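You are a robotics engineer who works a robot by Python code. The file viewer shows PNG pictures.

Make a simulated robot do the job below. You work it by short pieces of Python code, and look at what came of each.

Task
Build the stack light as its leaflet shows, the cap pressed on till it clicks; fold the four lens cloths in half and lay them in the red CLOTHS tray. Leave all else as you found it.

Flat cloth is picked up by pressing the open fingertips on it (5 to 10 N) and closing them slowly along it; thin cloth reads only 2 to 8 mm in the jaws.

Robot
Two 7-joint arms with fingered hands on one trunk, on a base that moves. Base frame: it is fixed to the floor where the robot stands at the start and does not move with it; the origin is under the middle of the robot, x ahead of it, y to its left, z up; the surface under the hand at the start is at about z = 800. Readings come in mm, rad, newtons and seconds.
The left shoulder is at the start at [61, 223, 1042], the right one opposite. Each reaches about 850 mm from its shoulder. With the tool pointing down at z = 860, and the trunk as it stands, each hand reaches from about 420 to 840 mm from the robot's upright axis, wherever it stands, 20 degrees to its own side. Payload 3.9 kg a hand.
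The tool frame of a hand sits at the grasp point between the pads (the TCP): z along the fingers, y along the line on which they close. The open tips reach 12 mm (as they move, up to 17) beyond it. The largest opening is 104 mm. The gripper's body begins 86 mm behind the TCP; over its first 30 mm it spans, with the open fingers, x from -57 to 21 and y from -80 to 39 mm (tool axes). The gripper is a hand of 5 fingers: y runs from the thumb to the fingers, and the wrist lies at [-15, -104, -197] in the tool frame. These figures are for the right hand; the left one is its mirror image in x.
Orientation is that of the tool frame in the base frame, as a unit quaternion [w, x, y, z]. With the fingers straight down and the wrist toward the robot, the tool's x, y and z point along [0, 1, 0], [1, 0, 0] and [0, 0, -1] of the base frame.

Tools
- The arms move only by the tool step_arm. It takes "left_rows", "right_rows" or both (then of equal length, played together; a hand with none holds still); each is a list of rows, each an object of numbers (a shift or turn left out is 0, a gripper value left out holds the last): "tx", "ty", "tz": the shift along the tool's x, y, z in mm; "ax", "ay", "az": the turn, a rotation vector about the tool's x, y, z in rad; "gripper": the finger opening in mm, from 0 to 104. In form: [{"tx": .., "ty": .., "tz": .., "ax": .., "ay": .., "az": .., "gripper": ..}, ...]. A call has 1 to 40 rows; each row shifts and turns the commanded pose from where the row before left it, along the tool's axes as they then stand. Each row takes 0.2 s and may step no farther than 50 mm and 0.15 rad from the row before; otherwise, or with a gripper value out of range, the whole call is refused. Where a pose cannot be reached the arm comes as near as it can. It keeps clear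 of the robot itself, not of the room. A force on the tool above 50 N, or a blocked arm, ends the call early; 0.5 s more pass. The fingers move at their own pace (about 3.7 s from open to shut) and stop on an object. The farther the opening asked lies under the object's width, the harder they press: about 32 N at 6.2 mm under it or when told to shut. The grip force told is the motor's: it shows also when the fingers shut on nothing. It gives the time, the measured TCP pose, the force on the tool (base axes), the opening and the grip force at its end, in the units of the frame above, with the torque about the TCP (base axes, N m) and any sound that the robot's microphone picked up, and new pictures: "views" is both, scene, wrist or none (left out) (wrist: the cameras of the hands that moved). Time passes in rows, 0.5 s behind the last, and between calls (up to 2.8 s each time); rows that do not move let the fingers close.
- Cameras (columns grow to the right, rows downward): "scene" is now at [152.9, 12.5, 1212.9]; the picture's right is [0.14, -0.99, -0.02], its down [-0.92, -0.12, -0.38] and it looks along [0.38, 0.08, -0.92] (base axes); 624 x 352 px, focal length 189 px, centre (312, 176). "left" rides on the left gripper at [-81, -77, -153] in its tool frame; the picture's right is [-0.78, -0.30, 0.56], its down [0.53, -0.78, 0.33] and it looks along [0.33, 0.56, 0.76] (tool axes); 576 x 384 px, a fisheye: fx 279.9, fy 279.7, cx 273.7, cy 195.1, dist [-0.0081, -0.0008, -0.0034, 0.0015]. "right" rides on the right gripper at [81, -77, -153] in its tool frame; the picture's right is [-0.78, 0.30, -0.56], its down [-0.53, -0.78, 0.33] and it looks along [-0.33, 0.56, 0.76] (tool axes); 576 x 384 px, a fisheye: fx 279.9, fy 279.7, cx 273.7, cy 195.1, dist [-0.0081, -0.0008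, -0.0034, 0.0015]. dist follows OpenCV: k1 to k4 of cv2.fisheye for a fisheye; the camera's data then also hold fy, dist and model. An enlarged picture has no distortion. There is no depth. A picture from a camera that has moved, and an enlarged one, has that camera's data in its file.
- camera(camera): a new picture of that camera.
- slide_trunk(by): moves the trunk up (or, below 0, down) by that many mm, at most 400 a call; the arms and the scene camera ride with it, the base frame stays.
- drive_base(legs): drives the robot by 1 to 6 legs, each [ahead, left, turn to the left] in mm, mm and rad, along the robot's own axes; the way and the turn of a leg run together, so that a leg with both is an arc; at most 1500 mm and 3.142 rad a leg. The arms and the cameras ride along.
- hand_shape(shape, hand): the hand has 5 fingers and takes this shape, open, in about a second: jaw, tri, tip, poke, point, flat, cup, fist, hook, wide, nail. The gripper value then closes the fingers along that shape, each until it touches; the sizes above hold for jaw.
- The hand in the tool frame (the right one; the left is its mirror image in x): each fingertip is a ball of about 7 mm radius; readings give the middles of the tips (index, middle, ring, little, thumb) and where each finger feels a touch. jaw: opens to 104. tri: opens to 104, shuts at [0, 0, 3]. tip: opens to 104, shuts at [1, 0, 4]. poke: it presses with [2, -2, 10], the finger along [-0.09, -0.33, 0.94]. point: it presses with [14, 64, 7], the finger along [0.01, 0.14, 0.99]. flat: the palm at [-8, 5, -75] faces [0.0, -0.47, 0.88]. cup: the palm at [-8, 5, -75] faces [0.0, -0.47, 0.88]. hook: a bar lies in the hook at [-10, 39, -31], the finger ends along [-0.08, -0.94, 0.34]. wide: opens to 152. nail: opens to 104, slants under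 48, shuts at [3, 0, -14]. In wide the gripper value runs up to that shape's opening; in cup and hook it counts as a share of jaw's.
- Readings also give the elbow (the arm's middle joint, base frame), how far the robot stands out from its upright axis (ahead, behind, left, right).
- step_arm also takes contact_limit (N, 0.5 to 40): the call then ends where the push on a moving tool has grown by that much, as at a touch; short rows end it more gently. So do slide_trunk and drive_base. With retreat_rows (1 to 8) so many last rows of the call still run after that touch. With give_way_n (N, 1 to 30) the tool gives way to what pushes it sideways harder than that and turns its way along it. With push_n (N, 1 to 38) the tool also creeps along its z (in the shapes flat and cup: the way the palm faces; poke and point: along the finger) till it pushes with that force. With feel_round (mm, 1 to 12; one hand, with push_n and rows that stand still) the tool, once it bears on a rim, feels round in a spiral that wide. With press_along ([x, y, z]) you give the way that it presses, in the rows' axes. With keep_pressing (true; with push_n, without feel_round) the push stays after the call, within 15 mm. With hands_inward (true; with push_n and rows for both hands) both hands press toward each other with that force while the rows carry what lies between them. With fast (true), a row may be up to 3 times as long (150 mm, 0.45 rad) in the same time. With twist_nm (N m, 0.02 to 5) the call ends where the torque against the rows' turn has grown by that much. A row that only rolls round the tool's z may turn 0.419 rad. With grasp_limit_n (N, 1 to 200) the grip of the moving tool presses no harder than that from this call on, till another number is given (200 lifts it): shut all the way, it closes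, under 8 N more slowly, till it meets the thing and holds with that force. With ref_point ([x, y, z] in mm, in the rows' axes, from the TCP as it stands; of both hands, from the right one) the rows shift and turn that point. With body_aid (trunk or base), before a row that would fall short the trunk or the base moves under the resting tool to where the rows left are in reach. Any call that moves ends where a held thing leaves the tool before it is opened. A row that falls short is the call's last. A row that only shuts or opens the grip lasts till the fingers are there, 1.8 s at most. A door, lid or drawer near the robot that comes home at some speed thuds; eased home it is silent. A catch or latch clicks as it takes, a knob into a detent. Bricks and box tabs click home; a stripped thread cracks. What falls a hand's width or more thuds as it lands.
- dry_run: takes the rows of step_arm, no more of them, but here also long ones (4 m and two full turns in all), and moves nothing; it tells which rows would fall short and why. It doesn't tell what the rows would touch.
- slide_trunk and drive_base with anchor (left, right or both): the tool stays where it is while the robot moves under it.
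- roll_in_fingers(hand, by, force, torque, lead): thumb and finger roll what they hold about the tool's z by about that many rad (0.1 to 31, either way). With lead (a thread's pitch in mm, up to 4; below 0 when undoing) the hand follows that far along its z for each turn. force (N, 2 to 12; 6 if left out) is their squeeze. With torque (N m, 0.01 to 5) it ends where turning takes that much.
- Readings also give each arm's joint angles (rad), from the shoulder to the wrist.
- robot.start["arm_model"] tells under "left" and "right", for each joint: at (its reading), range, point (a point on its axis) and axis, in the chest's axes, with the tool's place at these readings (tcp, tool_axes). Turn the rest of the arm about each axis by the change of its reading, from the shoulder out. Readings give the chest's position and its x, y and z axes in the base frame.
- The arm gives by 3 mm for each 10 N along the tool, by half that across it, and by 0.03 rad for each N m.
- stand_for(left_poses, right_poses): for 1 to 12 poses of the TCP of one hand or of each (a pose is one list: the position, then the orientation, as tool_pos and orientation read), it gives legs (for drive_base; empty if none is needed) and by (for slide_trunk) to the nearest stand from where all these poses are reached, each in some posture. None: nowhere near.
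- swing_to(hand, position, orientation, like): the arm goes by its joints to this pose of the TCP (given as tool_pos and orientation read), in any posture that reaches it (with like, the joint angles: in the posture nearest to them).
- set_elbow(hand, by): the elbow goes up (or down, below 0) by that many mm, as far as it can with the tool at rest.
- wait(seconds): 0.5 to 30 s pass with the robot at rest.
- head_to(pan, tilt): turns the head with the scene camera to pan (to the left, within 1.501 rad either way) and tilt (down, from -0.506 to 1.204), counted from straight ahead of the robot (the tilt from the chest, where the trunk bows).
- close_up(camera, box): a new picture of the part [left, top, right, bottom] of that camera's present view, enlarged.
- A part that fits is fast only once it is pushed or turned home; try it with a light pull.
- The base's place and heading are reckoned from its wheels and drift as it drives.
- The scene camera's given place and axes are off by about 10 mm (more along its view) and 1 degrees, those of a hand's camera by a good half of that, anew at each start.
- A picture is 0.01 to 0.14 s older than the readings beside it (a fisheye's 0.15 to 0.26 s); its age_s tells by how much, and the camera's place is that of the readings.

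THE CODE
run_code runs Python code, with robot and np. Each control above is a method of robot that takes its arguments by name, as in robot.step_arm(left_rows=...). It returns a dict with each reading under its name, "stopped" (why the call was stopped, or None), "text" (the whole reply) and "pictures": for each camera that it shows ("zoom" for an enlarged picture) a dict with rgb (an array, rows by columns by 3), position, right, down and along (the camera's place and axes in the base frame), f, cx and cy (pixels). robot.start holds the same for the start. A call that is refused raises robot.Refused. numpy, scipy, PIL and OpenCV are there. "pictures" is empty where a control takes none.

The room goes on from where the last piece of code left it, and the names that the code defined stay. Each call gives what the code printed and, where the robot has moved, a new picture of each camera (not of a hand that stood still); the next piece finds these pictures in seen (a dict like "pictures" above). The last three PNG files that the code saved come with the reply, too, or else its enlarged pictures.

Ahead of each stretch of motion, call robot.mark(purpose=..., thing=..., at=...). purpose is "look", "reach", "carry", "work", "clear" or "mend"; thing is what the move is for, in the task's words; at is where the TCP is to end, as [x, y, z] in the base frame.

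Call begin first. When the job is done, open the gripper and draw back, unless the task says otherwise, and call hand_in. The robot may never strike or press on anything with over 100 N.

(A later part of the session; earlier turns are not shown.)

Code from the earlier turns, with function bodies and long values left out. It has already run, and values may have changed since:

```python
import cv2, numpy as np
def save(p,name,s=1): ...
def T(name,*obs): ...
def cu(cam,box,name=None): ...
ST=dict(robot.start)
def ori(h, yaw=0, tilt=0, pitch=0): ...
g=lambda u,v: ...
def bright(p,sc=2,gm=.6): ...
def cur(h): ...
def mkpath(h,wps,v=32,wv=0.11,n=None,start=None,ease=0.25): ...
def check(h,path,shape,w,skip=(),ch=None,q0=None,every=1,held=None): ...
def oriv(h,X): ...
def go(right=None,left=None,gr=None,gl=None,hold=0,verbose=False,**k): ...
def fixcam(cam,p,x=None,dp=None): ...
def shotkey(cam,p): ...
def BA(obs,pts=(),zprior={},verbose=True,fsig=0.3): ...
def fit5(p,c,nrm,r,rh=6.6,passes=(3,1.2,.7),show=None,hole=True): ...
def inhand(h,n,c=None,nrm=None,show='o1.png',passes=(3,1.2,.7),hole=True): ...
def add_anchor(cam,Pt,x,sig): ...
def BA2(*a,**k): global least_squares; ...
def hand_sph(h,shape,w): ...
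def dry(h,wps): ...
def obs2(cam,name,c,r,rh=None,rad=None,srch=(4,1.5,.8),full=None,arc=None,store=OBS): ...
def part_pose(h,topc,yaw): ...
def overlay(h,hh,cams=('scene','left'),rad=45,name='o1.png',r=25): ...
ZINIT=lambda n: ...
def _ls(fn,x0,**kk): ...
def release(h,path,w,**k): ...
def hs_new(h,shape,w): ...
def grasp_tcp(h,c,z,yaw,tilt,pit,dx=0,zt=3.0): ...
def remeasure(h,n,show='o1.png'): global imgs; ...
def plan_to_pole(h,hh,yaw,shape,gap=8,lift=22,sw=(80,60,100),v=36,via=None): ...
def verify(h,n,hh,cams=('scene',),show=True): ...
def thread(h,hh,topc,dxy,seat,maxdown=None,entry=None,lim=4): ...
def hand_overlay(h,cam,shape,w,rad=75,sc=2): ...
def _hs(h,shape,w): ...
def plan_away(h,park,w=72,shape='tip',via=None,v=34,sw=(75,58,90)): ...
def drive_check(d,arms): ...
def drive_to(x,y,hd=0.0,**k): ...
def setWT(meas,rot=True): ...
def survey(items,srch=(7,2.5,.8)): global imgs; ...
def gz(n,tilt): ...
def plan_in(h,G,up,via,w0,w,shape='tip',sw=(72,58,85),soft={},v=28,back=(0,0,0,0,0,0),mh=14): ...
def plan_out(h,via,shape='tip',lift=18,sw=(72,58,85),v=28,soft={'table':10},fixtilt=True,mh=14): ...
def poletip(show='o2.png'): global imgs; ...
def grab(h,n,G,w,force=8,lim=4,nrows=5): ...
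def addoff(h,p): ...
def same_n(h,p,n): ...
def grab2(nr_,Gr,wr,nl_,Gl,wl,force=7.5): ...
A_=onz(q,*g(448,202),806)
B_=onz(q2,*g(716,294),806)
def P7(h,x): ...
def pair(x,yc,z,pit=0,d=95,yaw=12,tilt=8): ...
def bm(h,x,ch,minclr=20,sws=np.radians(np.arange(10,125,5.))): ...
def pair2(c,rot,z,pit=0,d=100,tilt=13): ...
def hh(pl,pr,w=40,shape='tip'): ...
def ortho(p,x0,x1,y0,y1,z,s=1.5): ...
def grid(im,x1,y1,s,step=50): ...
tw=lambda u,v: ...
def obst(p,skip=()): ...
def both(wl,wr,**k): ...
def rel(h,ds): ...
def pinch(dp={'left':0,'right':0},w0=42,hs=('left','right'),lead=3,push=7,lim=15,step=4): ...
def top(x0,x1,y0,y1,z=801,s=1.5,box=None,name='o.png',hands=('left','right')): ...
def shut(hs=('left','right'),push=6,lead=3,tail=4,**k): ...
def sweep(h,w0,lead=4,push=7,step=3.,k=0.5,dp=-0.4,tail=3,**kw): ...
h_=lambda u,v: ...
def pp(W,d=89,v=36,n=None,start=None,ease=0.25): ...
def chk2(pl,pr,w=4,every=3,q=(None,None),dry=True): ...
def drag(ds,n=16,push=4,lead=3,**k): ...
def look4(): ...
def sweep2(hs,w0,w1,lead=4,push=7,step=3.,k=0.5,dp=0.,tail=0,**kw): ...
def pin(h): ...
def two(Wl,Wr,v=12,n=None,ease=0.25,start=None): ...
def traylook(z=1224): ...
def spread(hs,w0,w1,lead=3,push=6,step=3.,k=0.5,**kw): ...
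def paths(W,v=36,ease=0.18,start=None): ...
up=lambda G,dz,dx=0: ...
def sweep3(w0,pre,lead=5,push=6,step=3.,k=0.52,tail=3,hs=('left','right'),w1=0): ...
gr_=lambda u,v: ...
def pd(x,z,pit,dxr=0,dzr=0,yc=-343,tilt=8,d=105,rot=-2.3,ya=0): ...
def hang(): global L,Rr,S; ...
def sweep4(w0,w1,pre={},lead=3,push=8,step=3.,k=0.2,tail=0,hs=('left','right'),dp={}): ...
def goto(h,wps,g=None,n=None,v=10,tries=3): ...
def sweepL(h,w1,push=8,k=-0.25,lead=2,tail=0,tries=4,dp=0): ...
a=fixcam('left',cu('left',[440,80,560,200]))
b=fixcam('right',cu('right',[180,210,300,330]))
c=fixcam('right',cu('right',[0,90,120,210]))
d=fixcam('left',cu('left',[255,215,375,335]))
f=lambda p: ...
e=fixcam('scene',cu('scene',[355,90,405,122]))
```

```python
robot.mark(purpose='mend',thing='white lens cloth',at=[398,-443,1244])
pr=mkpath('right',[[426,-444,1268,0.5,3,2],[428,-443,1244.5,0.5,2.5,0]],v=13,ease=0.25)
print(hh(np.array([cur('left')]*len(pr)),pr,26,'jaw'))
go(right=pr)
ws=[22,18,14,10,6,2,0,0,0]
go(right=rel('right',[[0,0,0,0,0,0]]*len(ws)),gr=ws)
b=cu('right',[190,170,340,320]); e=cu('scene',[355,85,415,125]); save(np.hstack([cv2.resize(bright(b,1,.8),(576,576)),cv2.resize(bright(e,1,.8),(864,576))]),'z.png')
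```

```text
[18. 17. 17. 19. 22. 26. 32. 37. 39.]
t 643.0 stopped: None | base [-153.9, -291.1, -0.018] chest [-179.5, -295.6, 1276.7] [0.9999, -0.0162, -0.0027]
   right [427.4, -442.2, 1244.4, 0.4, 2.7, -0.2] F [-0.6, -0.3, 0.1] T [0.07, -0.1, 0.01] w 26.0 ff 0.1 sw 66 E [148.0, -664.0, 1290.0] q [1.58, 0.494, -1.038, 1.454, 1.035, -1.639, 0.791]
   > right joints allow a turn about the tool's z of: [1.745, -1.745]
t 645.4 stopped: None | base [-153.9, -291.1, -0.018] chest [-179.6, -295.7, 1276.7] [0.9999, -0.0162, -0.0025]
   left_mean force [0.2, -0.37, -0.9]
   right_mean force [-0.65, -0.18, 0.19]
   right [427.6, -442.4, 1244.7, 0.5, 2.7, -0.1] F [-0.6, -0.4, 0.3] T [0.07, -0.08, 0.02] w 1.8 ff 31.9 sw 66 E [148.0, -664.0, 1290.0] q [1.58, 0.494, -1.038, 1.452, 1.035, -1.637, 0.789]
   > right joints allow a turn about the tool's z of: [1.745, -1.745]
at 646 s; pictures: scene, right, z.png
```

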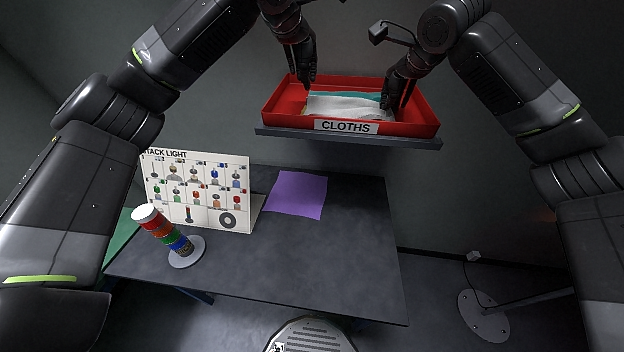

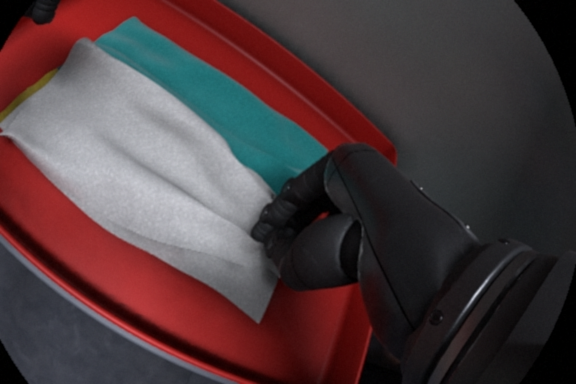

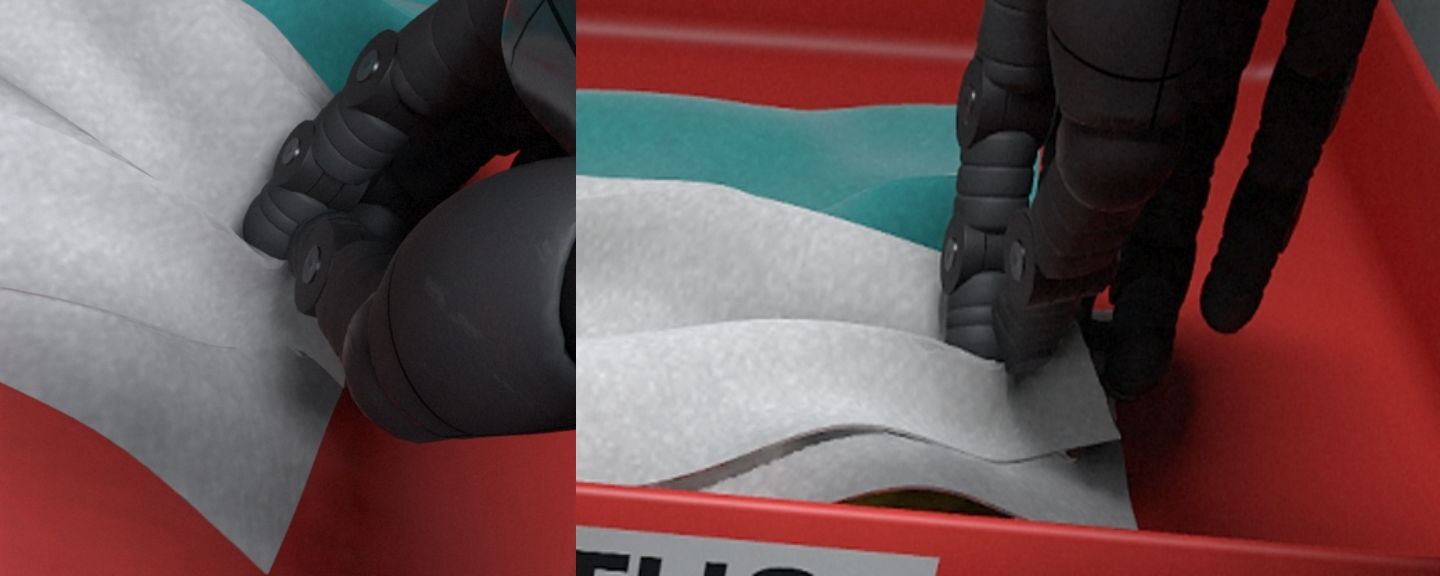

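```python
pr=mkpath('right',[[418,-442.5,1243,0.5,2.5,-2],[399,-442.5,1241,0.5,2.5,-6]],v=5,ease=0.2)
check('right',pr,'jaw',2,every=len(pr)-1)
go(right=pr,hold=1)
ps=traylook(1232)
b=cu('right',[190,170,340,320]); e=cu('scene',[355,85,415,125]); save(np.hstack([cv2.resize(bright(b,1,.8),(576,576)),cv2.resize(bright(e,1,.8),(864,576))]),'z.png')
```

```text
0 [428, -442, 1245, 0, 3, 0] shelf:12 rim:48 | sw 66 arm rim:73 rim:102 rim:130 | j6 0.37
8 [399, -442, 1241, 0, 2, -6] shelf:7 rim:26 | sw 65 arm rim:78 rim:108 rim:138 | j6 0.27
t 647.6 stopped: None | base [-153.9, -291.1, -0.018] chest [-179.6, -295.6, 1276.7] [0.9999, -0.0162, -0.0026]
   right [399.7, -442.5, 1241.1, 0.5, 2.5, -6.0] F [0.0, -0.5, 1.4] T [0.08, -0.13, 0.01] w 0.9 ff 32.0 sw 65 E [147.0, -665.0, 1291.0] q [1.583, 0.497, -1.023, 1.477, 1.108, -1.738, 0.81]
   > right joints allow a turn about the tool's z of: [1.745, -1.745]
at 648 s; pictures: scene, right, o.png, z.png
```

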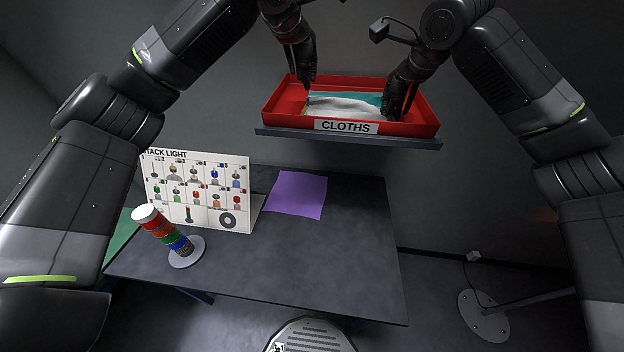

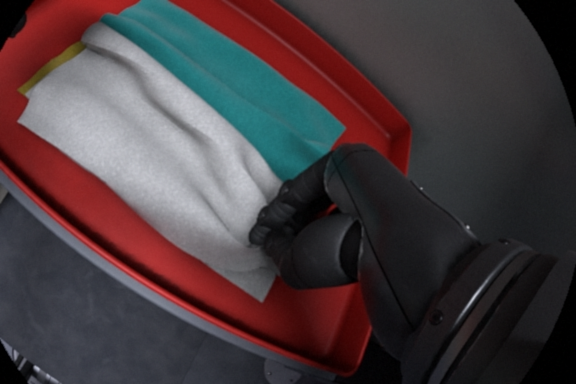

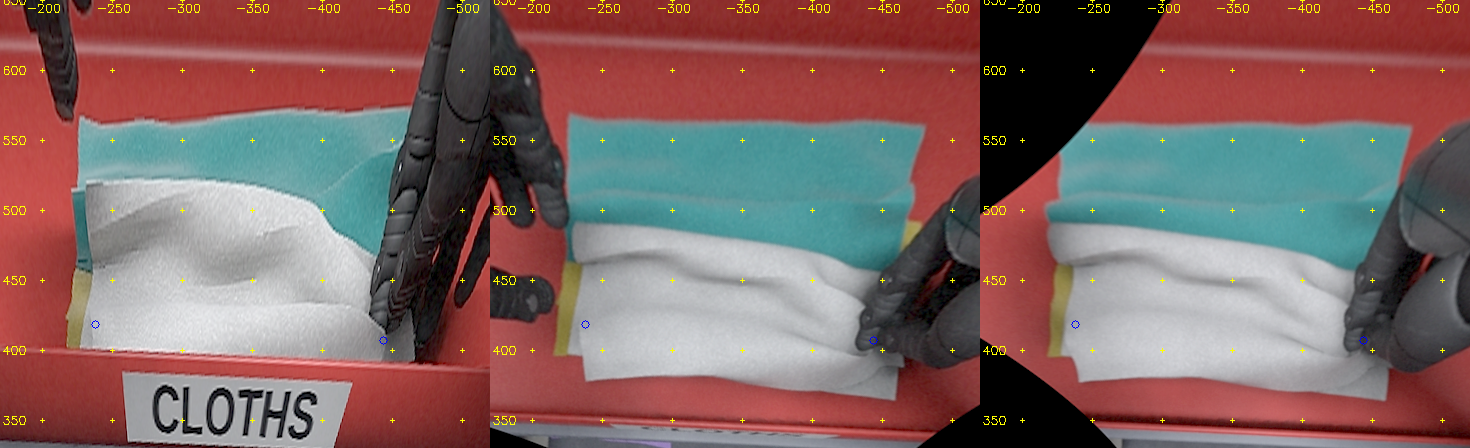

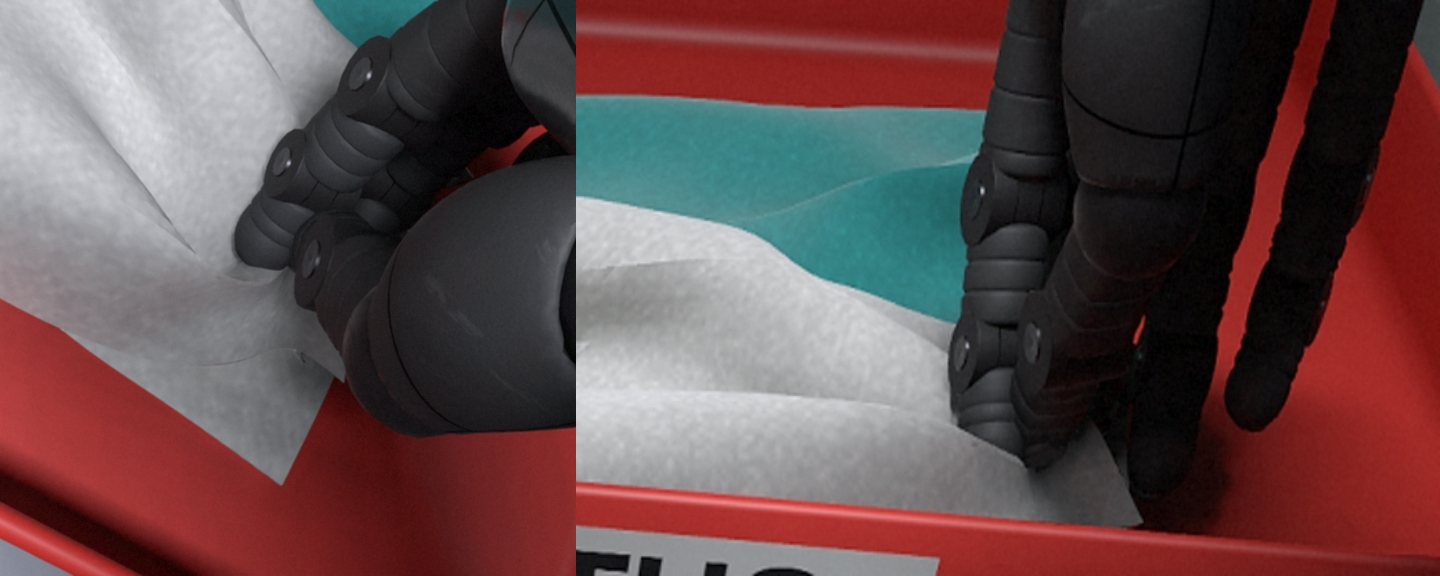

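```python
a0=cur('right')
Pr=rel('right',[[0,0,0.5,0,0,0],[0,0,1,0,0,0],[0,0,3,0,0,0],[1,0,8,0,0,0],[2,0,18,0,0,1],[4,0,32,0,0.5,4],[7,-1,48,0,1,8],[10,-2,62,0,2,12],[11,-2,70,0,2.4,14]])
r=go(right=Pr,gr=[8,12,16,20,26,26,26,26,26],hold=1)
if r['stopped']: goto('right',[[411,-444,1311,0.5,5,8]],g=26,v=18)
ps=traylook(1232)
```

```text
t 650.6 stopped: None | base [-153.9, -291.1, -0.018] chest [-179.7, -295.6, 1276.7] [0.9999, -0.0162, -0.0025]
   right [410.0, -443.9, 1310.9, 0.4, 4.6, 8.1] F [-0.7, -0.3, -0.2] T [0.08, -0.13, 0.01] w 23.0 ff 0.1 sw 63 E [140.0, -676.0, 1309.0] q [1.642, 0.532, -0.963, 1.566, 1.016, -1.665, 0.833]
   > right joints allow a turn about the tool's z of: [1.745, -1.92]
at 651 s; pictures: scene, right, z.png, o.png
```

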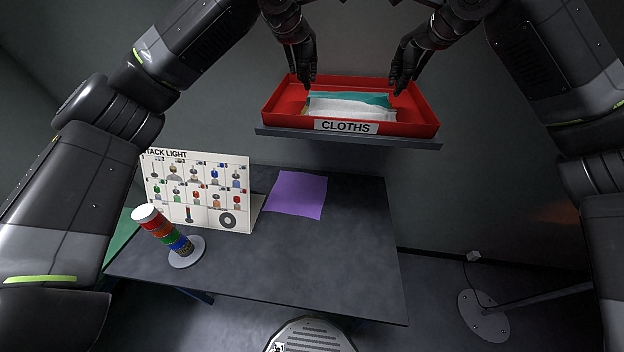

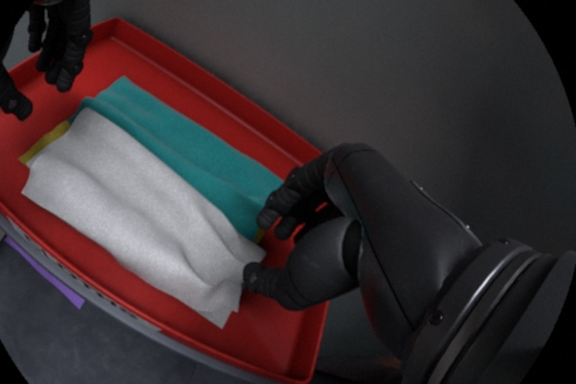

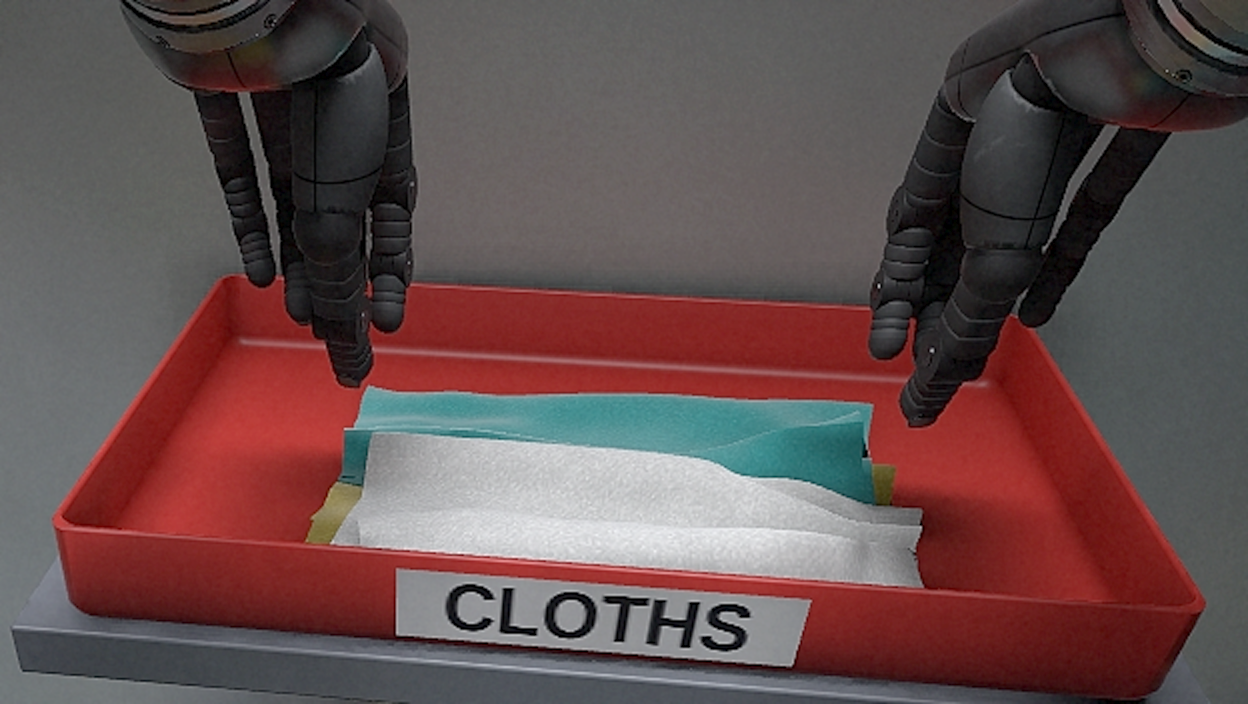

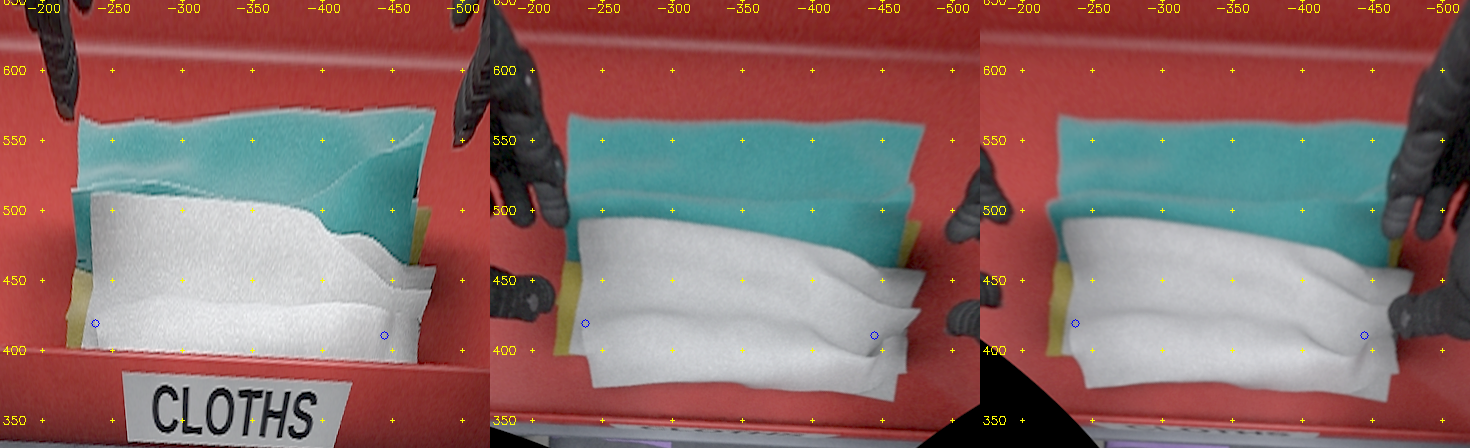

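```python
def fpose(h,fx,fy,zb,yaw,tilt,pit,w):
    "pose with the mean of index and middle tip at (fx,fy) and the lower ball's bottom at zb"
    R=ori(h,yaw,tilt,pit); s=1 if h=='right' else -1
    tips=np.array([[6*s,w/2+7,4.3],[-11*s,w/2+7,4.2]])@R.T
    p=np.array([fx,fy,0])-tips.mean(0); p[2]=zb+7-tips[:,2].min()
    return np.r_[p,yaw,tilt,pit]
Sl=fpose('left',452,-254,1231.5,-6,3,-9,48); Sr=fpose('right',438,-446,1230.5,1.5,3,-9,48)
El=fpose('left',477,-254,1235,-6,3,-9,48); Er=fpose('right',460,-446,1232,1.5,3,-9,48)
print(Sl.round(1),Sr.round(1),El.round(1),Er.round(1))
for yaw,tilt in[(0,0),(3,0),(3,3),(5,4)]:
    A=Sl+[0,0,0,-yaw,tilt,0];B=Sr+[0,0,0,yaw,tilt,0]; print(yaw,tilt,hh([A],[B],48,'jaw'))
```

```text
[ 422.  -253.1 1248.1   -6.     3.    -9. ] [ 408.  -444.5 1247.1    1.5    3.    -9. ] [ 447.  -253.1 1251.6   -6.     3.    -9. ] [ 430.  -444.5 1248.6    1.5    3.    -9. ]
0 0 [-9.]
3 0 [-2.]
3 3 [15.]
5 4 [26.]
at 651 s; pictures: none, as the robot has not moved
```

```python
Sl=fpose('left',452,-254,1231.5,-8,5.5,-9,48); Sr=fpose('right',438,-446,1230.5,3.5,5.5,-9,48)
El=fpose('left',477,-254,1235,-8,5.5,-9,48); Er=fpose('right',460,-446,1232,3.5,5.5,-9,48)
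pl,pr=two([Sl+[0,2,30,0,0,4],Sl],[Sr+[0,0,30,0,0,4],Sr],v=12,ease=0.25)
p2,q2=two([El],[Er],v=4.5,ease=0.2,start=(Sl,Sr))
pl=np.vstack([pl,p2[1:]]); pr=np.vstack([pr,q2[1:]])
q=chk2(pl,pr,48,every=4)
robot.mark(purpose='mend',thing='white lens cloth',at=[438,-349,1250])
if q[2]:
    go(left=pl,right=pr,gl=48,gr=48,hold=2)
    ps=traylook(1232)
```

```text
0 [419, -239, 1312, -5, 5, 7] rim:50 shelf:76 | sw 71 arm rim:117 rim:156 rim:189 | j6 0.41
4 [422, -250, 1281, -8, 5, -4] rim:37 shelf:45 | sw 69 arm rim:100 rim:133 rim:165 | j6 0.37
8 [422, -252, 1249, -8, 6, -9] shelf:10 rim:29 | sw 69 arm rim:84 rim:111 rim:140 | j6 0.37
12 [435, -252, 1250, -8, 6, -9] shelf:12 rim:42 | sw 69 arm rim:83 rim:109 rim:138 | j6 0.38
16 [447, -252, 1252, -8, 6, -9] shelf:14 rim:54 | sw 69 arm rim:82 rim:108 rim:136 | j6 0.40
0 [410, -444, 1311, 0, 5, 8] rim:49 shelf:75 | sw 63 arm rim:105 rim:145 rim:183 | j6 0.35
4 [408, -446, 1280, 3, 5, -4] rim:31 shelf:44 | sw 62 arm rim:90 rim:126 rim:160 | j6 0.28
8 [408, -446, 1248, 4, 6, -9] shelf:9 rim:23 | sw 62 arm rim:75 rim:105 rim:136 | j6 0.28
12 [419, -446, 1248, 4, 6, -9] shelf:10 rim:34 | sw 62 arm rim:73 rim:102 rim:133 | j6 0.30
16 [430, -446, 1249, 4, 6, -9] shelf:11 rim:44 | sw 62 arm rim:71 rim:99 rim:130 | j6 0.31
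hands 13.0
every row is in reach
t 654.3 stopped: None | base [-153.9, -291.1, -0.018] chest [-179.2, -295.7, 1269.0] [0.9999, -0.0162, -0.0033]
   left_mean force [-0.04, -0.07, -0.76]
   right_mean force [-0.65, -0.22, 0.08]
   right [430.2, -446.2, 1248.4, 3.6, 5.6, -9.0] F [-0.7, -0.2, 0.1] T [0.06, -0.1, -0.01] w 46.0 ff 0.0 sw 63 E [155.0, -646.0, 1300.0] q [1.639, 0.433, -1.023, 1.23, 1.176, -1.689, 0.646]
   left [447.2, -251.7, 1252.5, -8.0, 5.6, -8.6] F [-0.1, 0.0, -0.7] T [-0.04, -0.04, 0.01] w 46.5 ff 0.1 sw 69 E [180.0, -20.0, 1324.0] q [1.716, 0.232, -1.126, 1.052, 1.201, -1.611, 0.67]
   > left joints allow a turn about the tool's z of: [1.047, -1.047]
   > right joints allow a turn about the tool's z of: [1.396, -1.222]
at 654 s; pictures: scene, right, left, z.png, o.png
```

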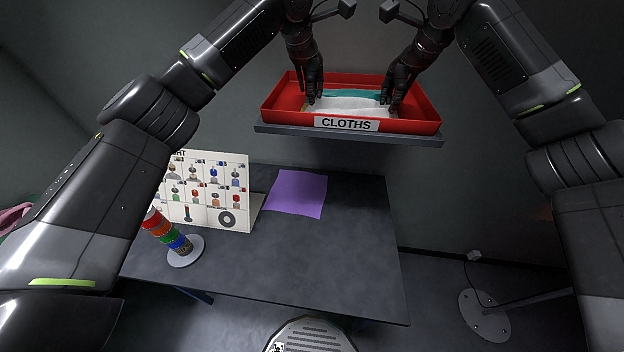

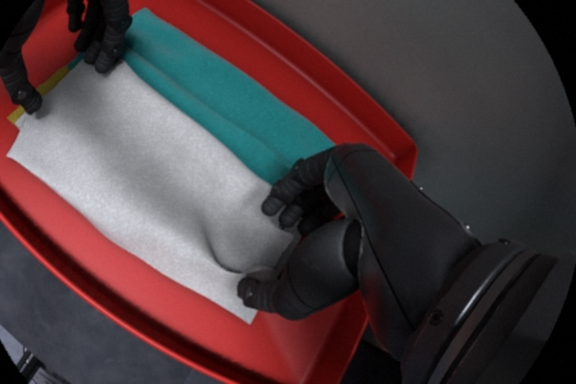

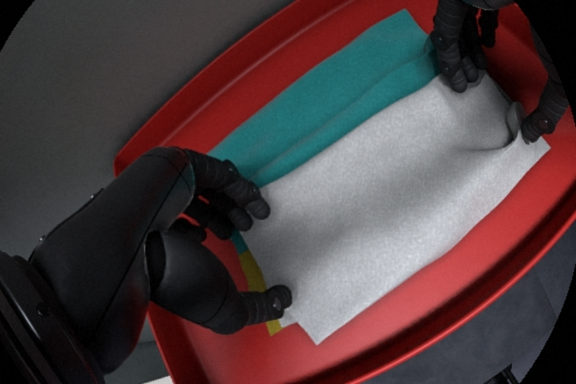

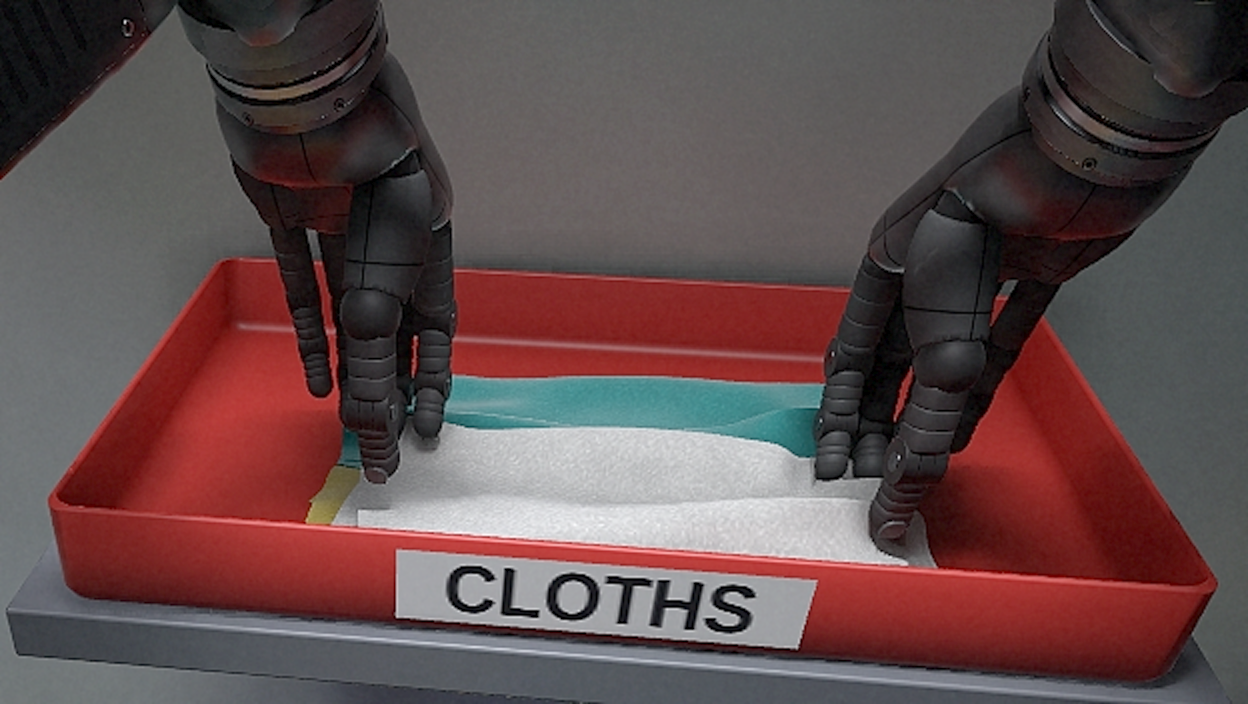

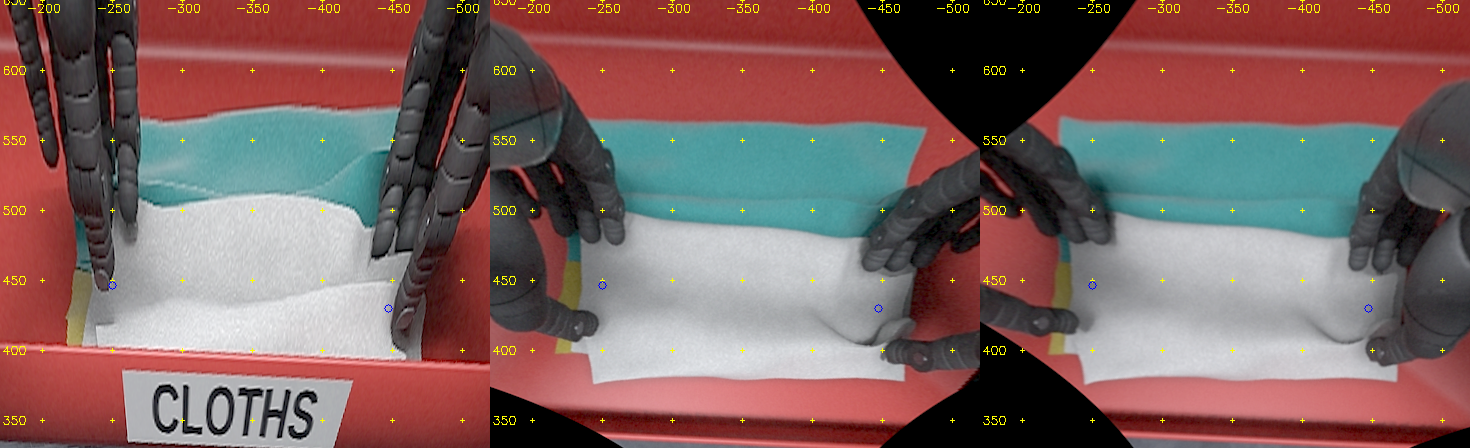

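```python
def ends(la=[440,50,570,180],rb=[190,210,330,350],rc=[0,40,130,170],ld=[225,220,365,360],g_=0.9):
    global A_,B_,C_,D_
    A_=fixcam('left',cu('left',la)); B_=fixcam('right',cu('right',rb)); C_=fixcam('right',cu('right',rc)); D_=fixcam('left',cu('left',ld))
    f=lambda p:bright(p,1,g_)
    save(np.vstack([np.hstack([f(A_),f(B_)]),np.hstack([f(C_),f(D_)])]),'z.png')
ends()
```

```text
at 654 s; pictures: z.png
```

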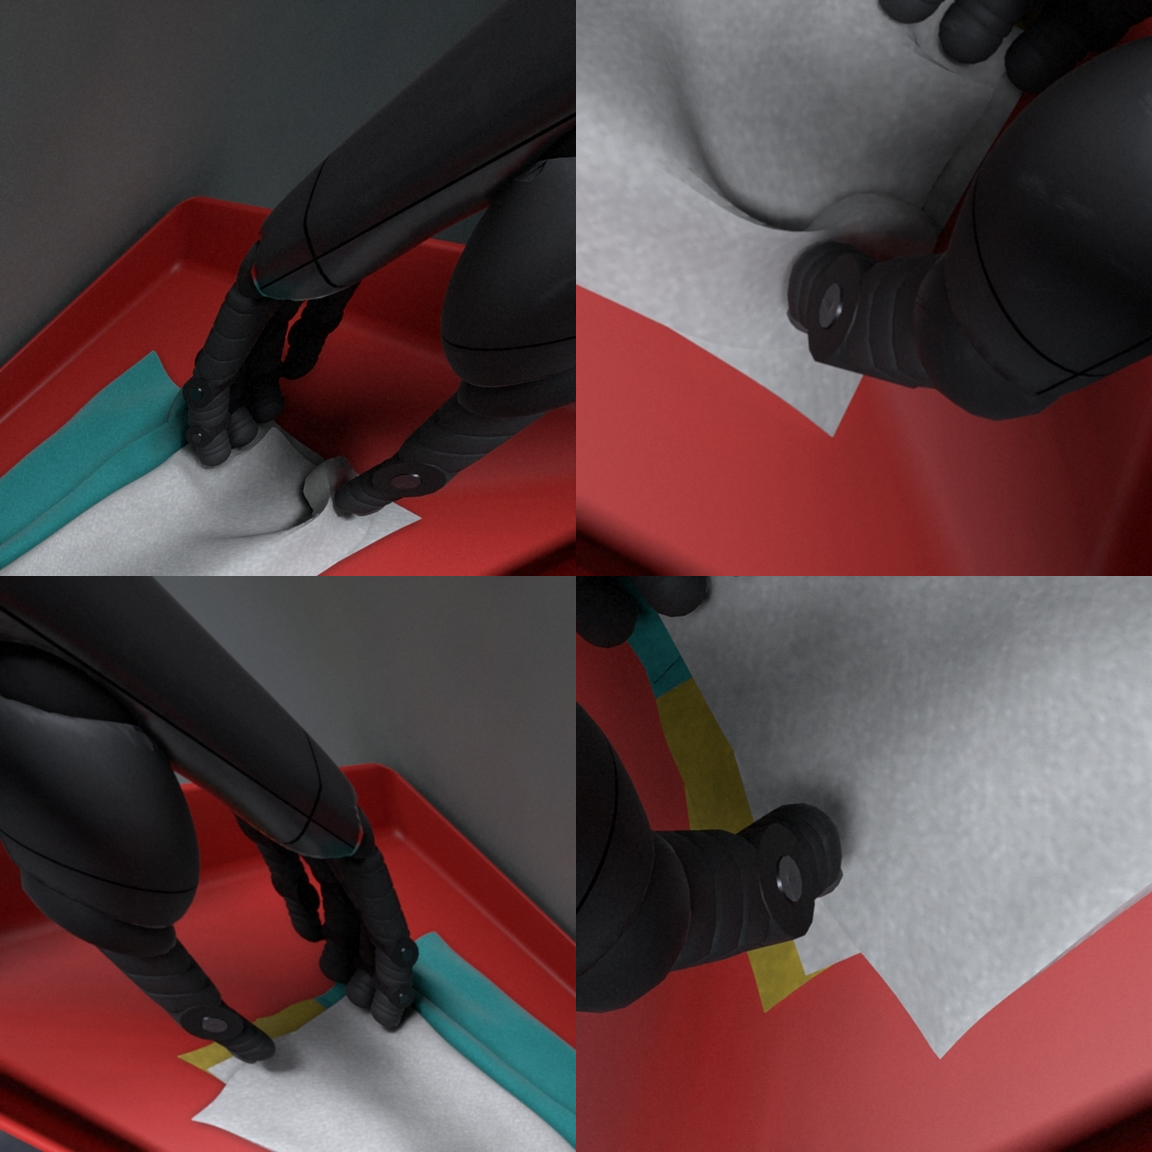

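```python
T('top L',(C_,(191,1119-576)),(D_,(941-576,1058-576))); T('low L',(D_,(806-576,975-576)),(C_,(203,1071-576))); T('yellow L',(D_,(764-576,1012-576)),(C_,(177,1055-576)))
T('low R',(A_,(421,518)),(B_,(833-576,437)))
Sl=fpose('left',385,-259,1226,-5,4,-6,76); El=fpose('left',401,-246,1226,-5,4,-6,76)
print(Sl.round(1),El.round(1))
a={h:cur(h) for h in('left','right')}
Rr_=np.array([405,-455,1315,1,6,6])
pl,pr=two([a['left']+[-2,0,22,0,0,0],[395,-255,1302,-6,4,-6],Sl+[0,0,50,0,0,0],Sl+[0,0,4,0,0,0]],[a['right']+[-4,0,22,0,0,0],Rr_+[8,4,-15,0,0,-5],Rr_,Rr_],v=14,ease=0.2)
ws=np.interp(np.arange(len(pl)),[0,3,9],[48,48,76])
q=chk2(pl,pr,ws,every=2)
check('left',np.array([Sl,El]),'jaw',76)
```

```text
top L [ 375. -244. 1231.] [0.1 0.1]
low L [ 398. -224. 1225.] [0.7 0.7]
yellow L [ 398. -214. 1227.] [0.2 0.2]
low R [ 378. -471. 1226.] [0.1 0.1]
[ 340.7 -257.3 1242.6   -5.     4.    -6. ] [ 356.7 -244.3 1242.6   -5.     4.    -6. ]
0 [447, -252, 1252, -8, 6, -9] shelf:15 rim:54 | sw 69 arm rim:82 rim:107 rim:135 | j6 0.40
2 [447, -252, 1264, -8, 6, -9] shelf:26 rim:57 | sw 69 arm rim:89 rim:116 rim:144 | j6 0.39
4 [441, -252, 1282, -8, 5, -8] shelf:44 rim:54 | sw 69 arm rim:101 rim:129 rim:159 | j6 0.36
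6 [417, -254, 1297, -7, 4, -7] rim:40 shelf:59 | sw 70 arm rim:111 rim:144 rim:179 | j6 0.31
8 [391, -255, 1302, -6, 4, -6] rim:35 shelf:64 | sw 71 arm rim:118 rim:154 rim:192 | j6 0.26
10 [359, -257, 1299, -5, 4, -6] rim:43 shelf:61 | sw 72 arm rim:122 rim:162 rim:202 | j6 0.21
12 [341, -257, 1293, -5, 4, -6] rim:34 shelf:55 | sw 72 arm shelf:122 rim:165 rim:205 | j6 0.19
14 [341, -257, 1274, -5, 4, -6] rim:28 shelf:36 | sw 72 arm rim:116 rim:155 rim:191 | j6 0.21
16 [341, -257, 1251, -5, 4, -6] shelf:14 rim:27 | sw 72 arm rim:109 rim:143 rim:174 | j6 0.23
17 [341, -257, 1247, -5, 4, -6] shelf:9 rim:27 | sw 72 arm rim:108 rim:140 rim:170 | j6 0.24
0 [430, -446, 1248, 4, 6, -9] shelf:10 rim:44 | sw 63 arm rim:70 rim:99 rim:130 | j6 0.32
2 [428, -446, 1260, 4, 6, -9] shelf:22 rim:46 | sw 63 arm rim:76 rim:107 rim:139 | j6 0.30
4 [424, -447, 1278, 3, 6, -8] shelf:40 rim:43 | sw 63 arm rim:86 rim:120 rim:154 | j6 0.28
6 [417, -449, 1292, 2, 6, -3] rim:39 shelf:56 | sw 63 arm rim:95 rim:132 rim:167 | j6 0.30
8 [412, -451, 1302, 1, 6, 2] rim:38 shelf:69 | sw 63 arm rim:102 rim:141 rim:176 | j6 0.32
10 [407, -454, 1311, 1, 6, 5] rim:40 shelf:75 | sw 63 arm rim:108 rim:149 rim:185 | j6 0.34
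12 [405, -455, 1315, 1, 6, 6] rim:42 shelf:79 | sw 63 arm rim:111 rim:153 rim:189 | j6 0.34
14 [405, -455, 1315, 1, 6, 6] rim:42 shelf:79 | sw 63 arm rim:111 rim:153 rim:189 | j6 0.34
16 [405, -455, 1315, 1, 6, 6] rim:42 shelf:79 | sw 63 arm rim:111 rim:153 rim:189 | j6 0.34
17 [405, -455, 1315, 1, 6, 6] rim:42 shelf:79 | sw 63 arm rim:111 rim:153 rim:189 | j6 0.34
hands 9.0
every row is in reach
0 [341, -257, 1243, -5, 4, -6] shelf:5 rim:27 | sw 73 arm rim:108 rim:139 rim:166 | j6 0.24
1 [357, -244, 1243, -5, 4, -6] shelf:5 rim:25 | sw 72 arm rim:103 rim:134 rim:160 | j6 0.27
at 654 s; pictures: scene
```

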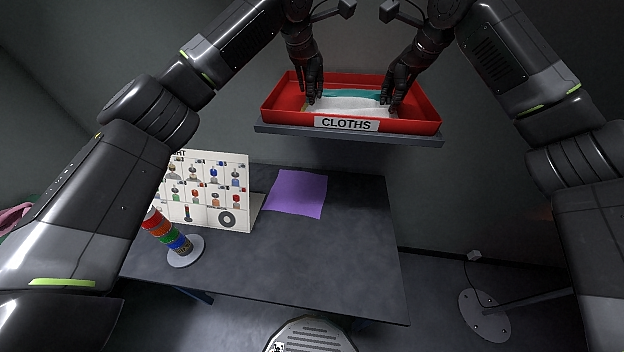

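```python
robot.mark(purpose='mend',thing='white lens cloth',at=[359,-240,1243])
G=[None]*2+[76]*(len(pl)-3)
r=go(left=pl,right=pr,gl=G)
print(ST['left_grip_width'])
ps=traylook(1228)
```

```text
t 658.2 stopped: None | base [-153.9, -291.1, -0.018] chest [-179.9, -295.9, 1272.6] [0.9999, -0.0162, -0.0026]
   right [405.2, -455.2, 1315.3, 1.0, 6.0, 6.1] F [-0.4, -0.2, -0.2] T [0.06, -0.08, 0.0] w 46.0 ff 0.1 sw 63 E [135.0, -683.0, 1312.0] q [1.667, 0.557, -0.958, 1.534, 1.086, -1.669, 0.803]
   left [341.0, -257.4, 1246.3, -4.9, 3.9, -6.1] F [-0.5, -0.3, -0.8] T [0.01, -0.1, 0.02] w 74.5 ff 0.0 sw 76 E [166.0, 36.0, 1321.9] q [1.707, 0.412, -1.175, 1.637, 1.25, -1.726, 1.098]
   > left joints allow a turn about the tool's z of: [2.269, -1.745]
   > right joints allow a turn about the tool's z of: [1.745, -1.92]
74.5
at 658 s; pictures: scene, right, left, z.png, o.png
```

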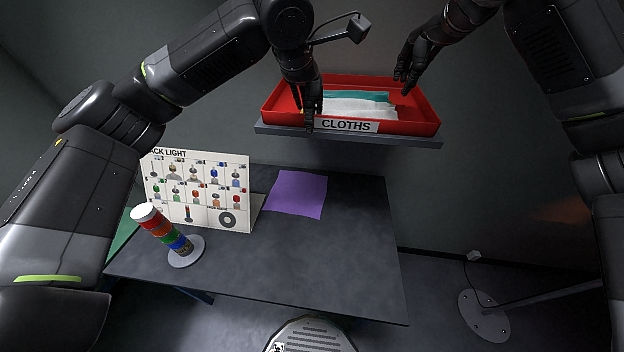

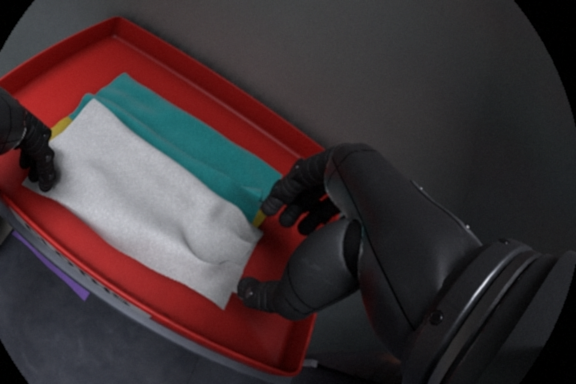

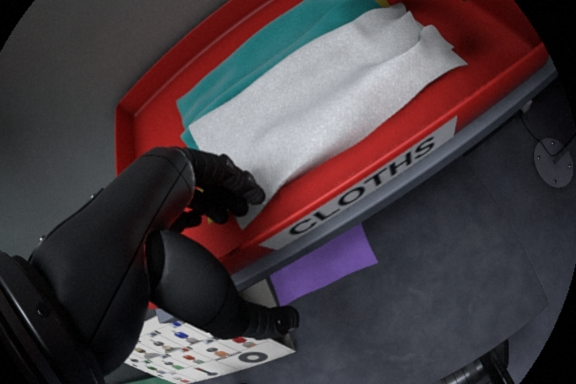

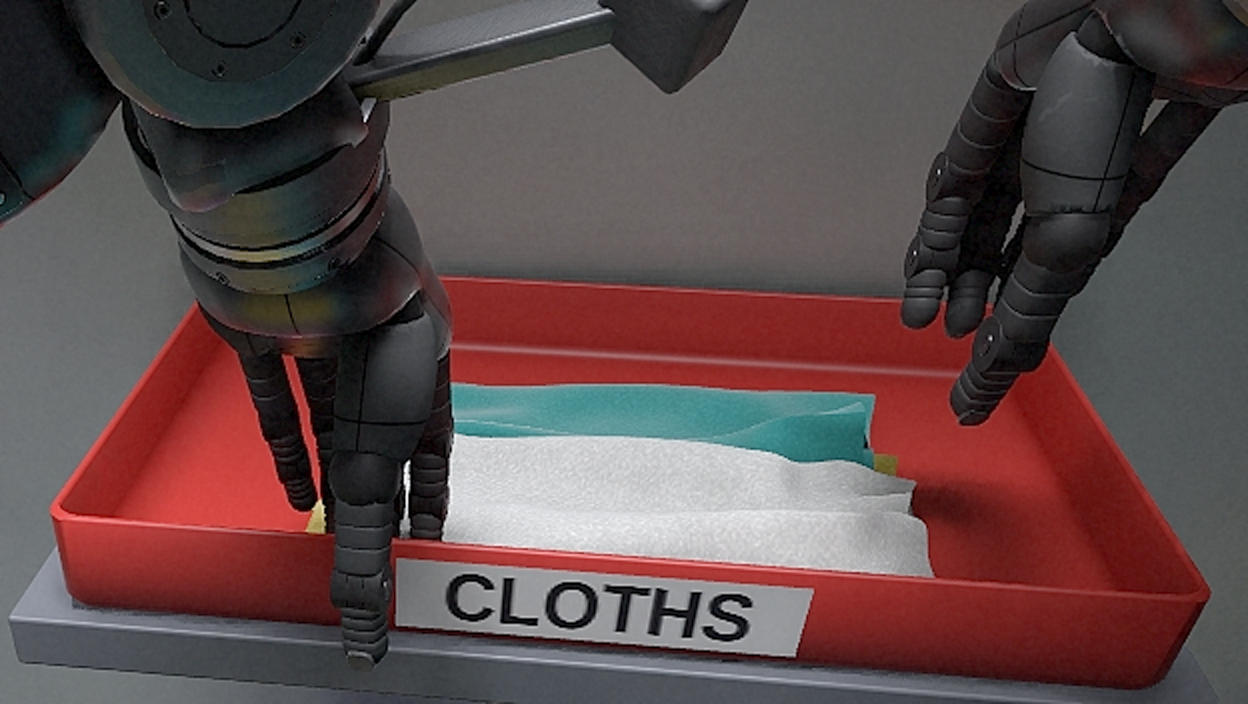

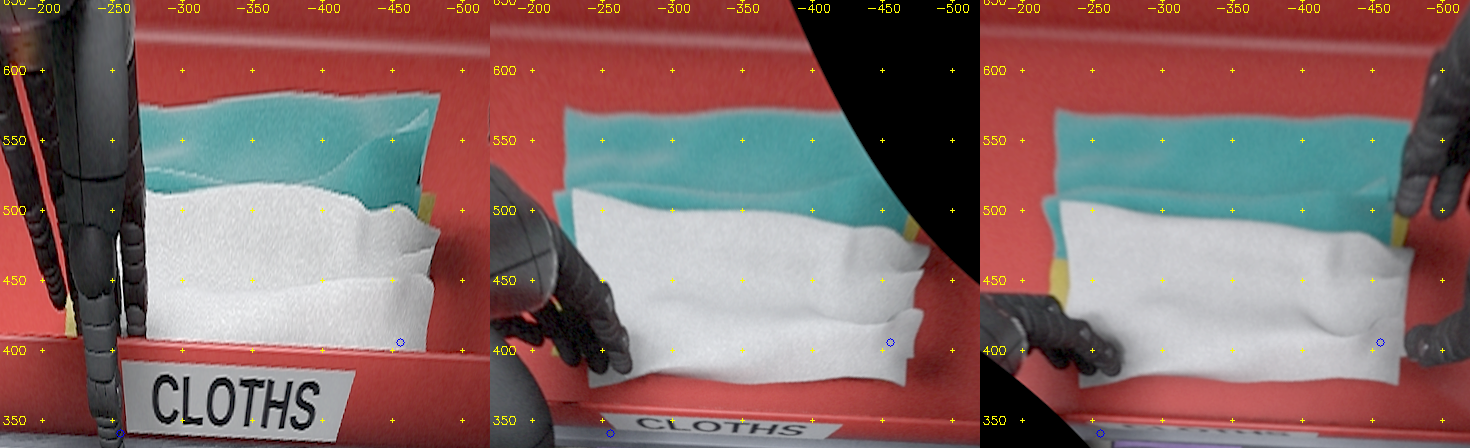

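```python
r=drag({'left':[18,16]},n=9,push=1.5,lead=4)
print(ST['left_fingertips'])
ps=traylook(1228)
```

```text
t 661.4 stopped: None | base [-153.9, -291.1, -0.018] chest [-181.2, -296.2, 1272.5] [0.9999, -0.0161, -0.0015]
   left [357.9, -242.7, 1241.8, -5.1, 3.9, -5.8] F [-2.5, -2.5, 2.8] T [0.09, -0.21, -0.01] w 75.2 ff 0.1 sw 75 E [164.0, 44.0, 1316.0] q [1.688, 0.436, -1.173, 1.599, 1.23, -1.693, 1.031]
   > left joints allow a turn about the tool's z of: [2.094, -1.745]
[[-6.2, 44.9, 3.3], [10.3, 44.8, 3.5], [28.0, 47.1, 0.6], [42.6, 46.9, -14.9], [0.5, -45.2, 3.1]]
at 661 s; pictures: scene, left, z.png, o.png
```

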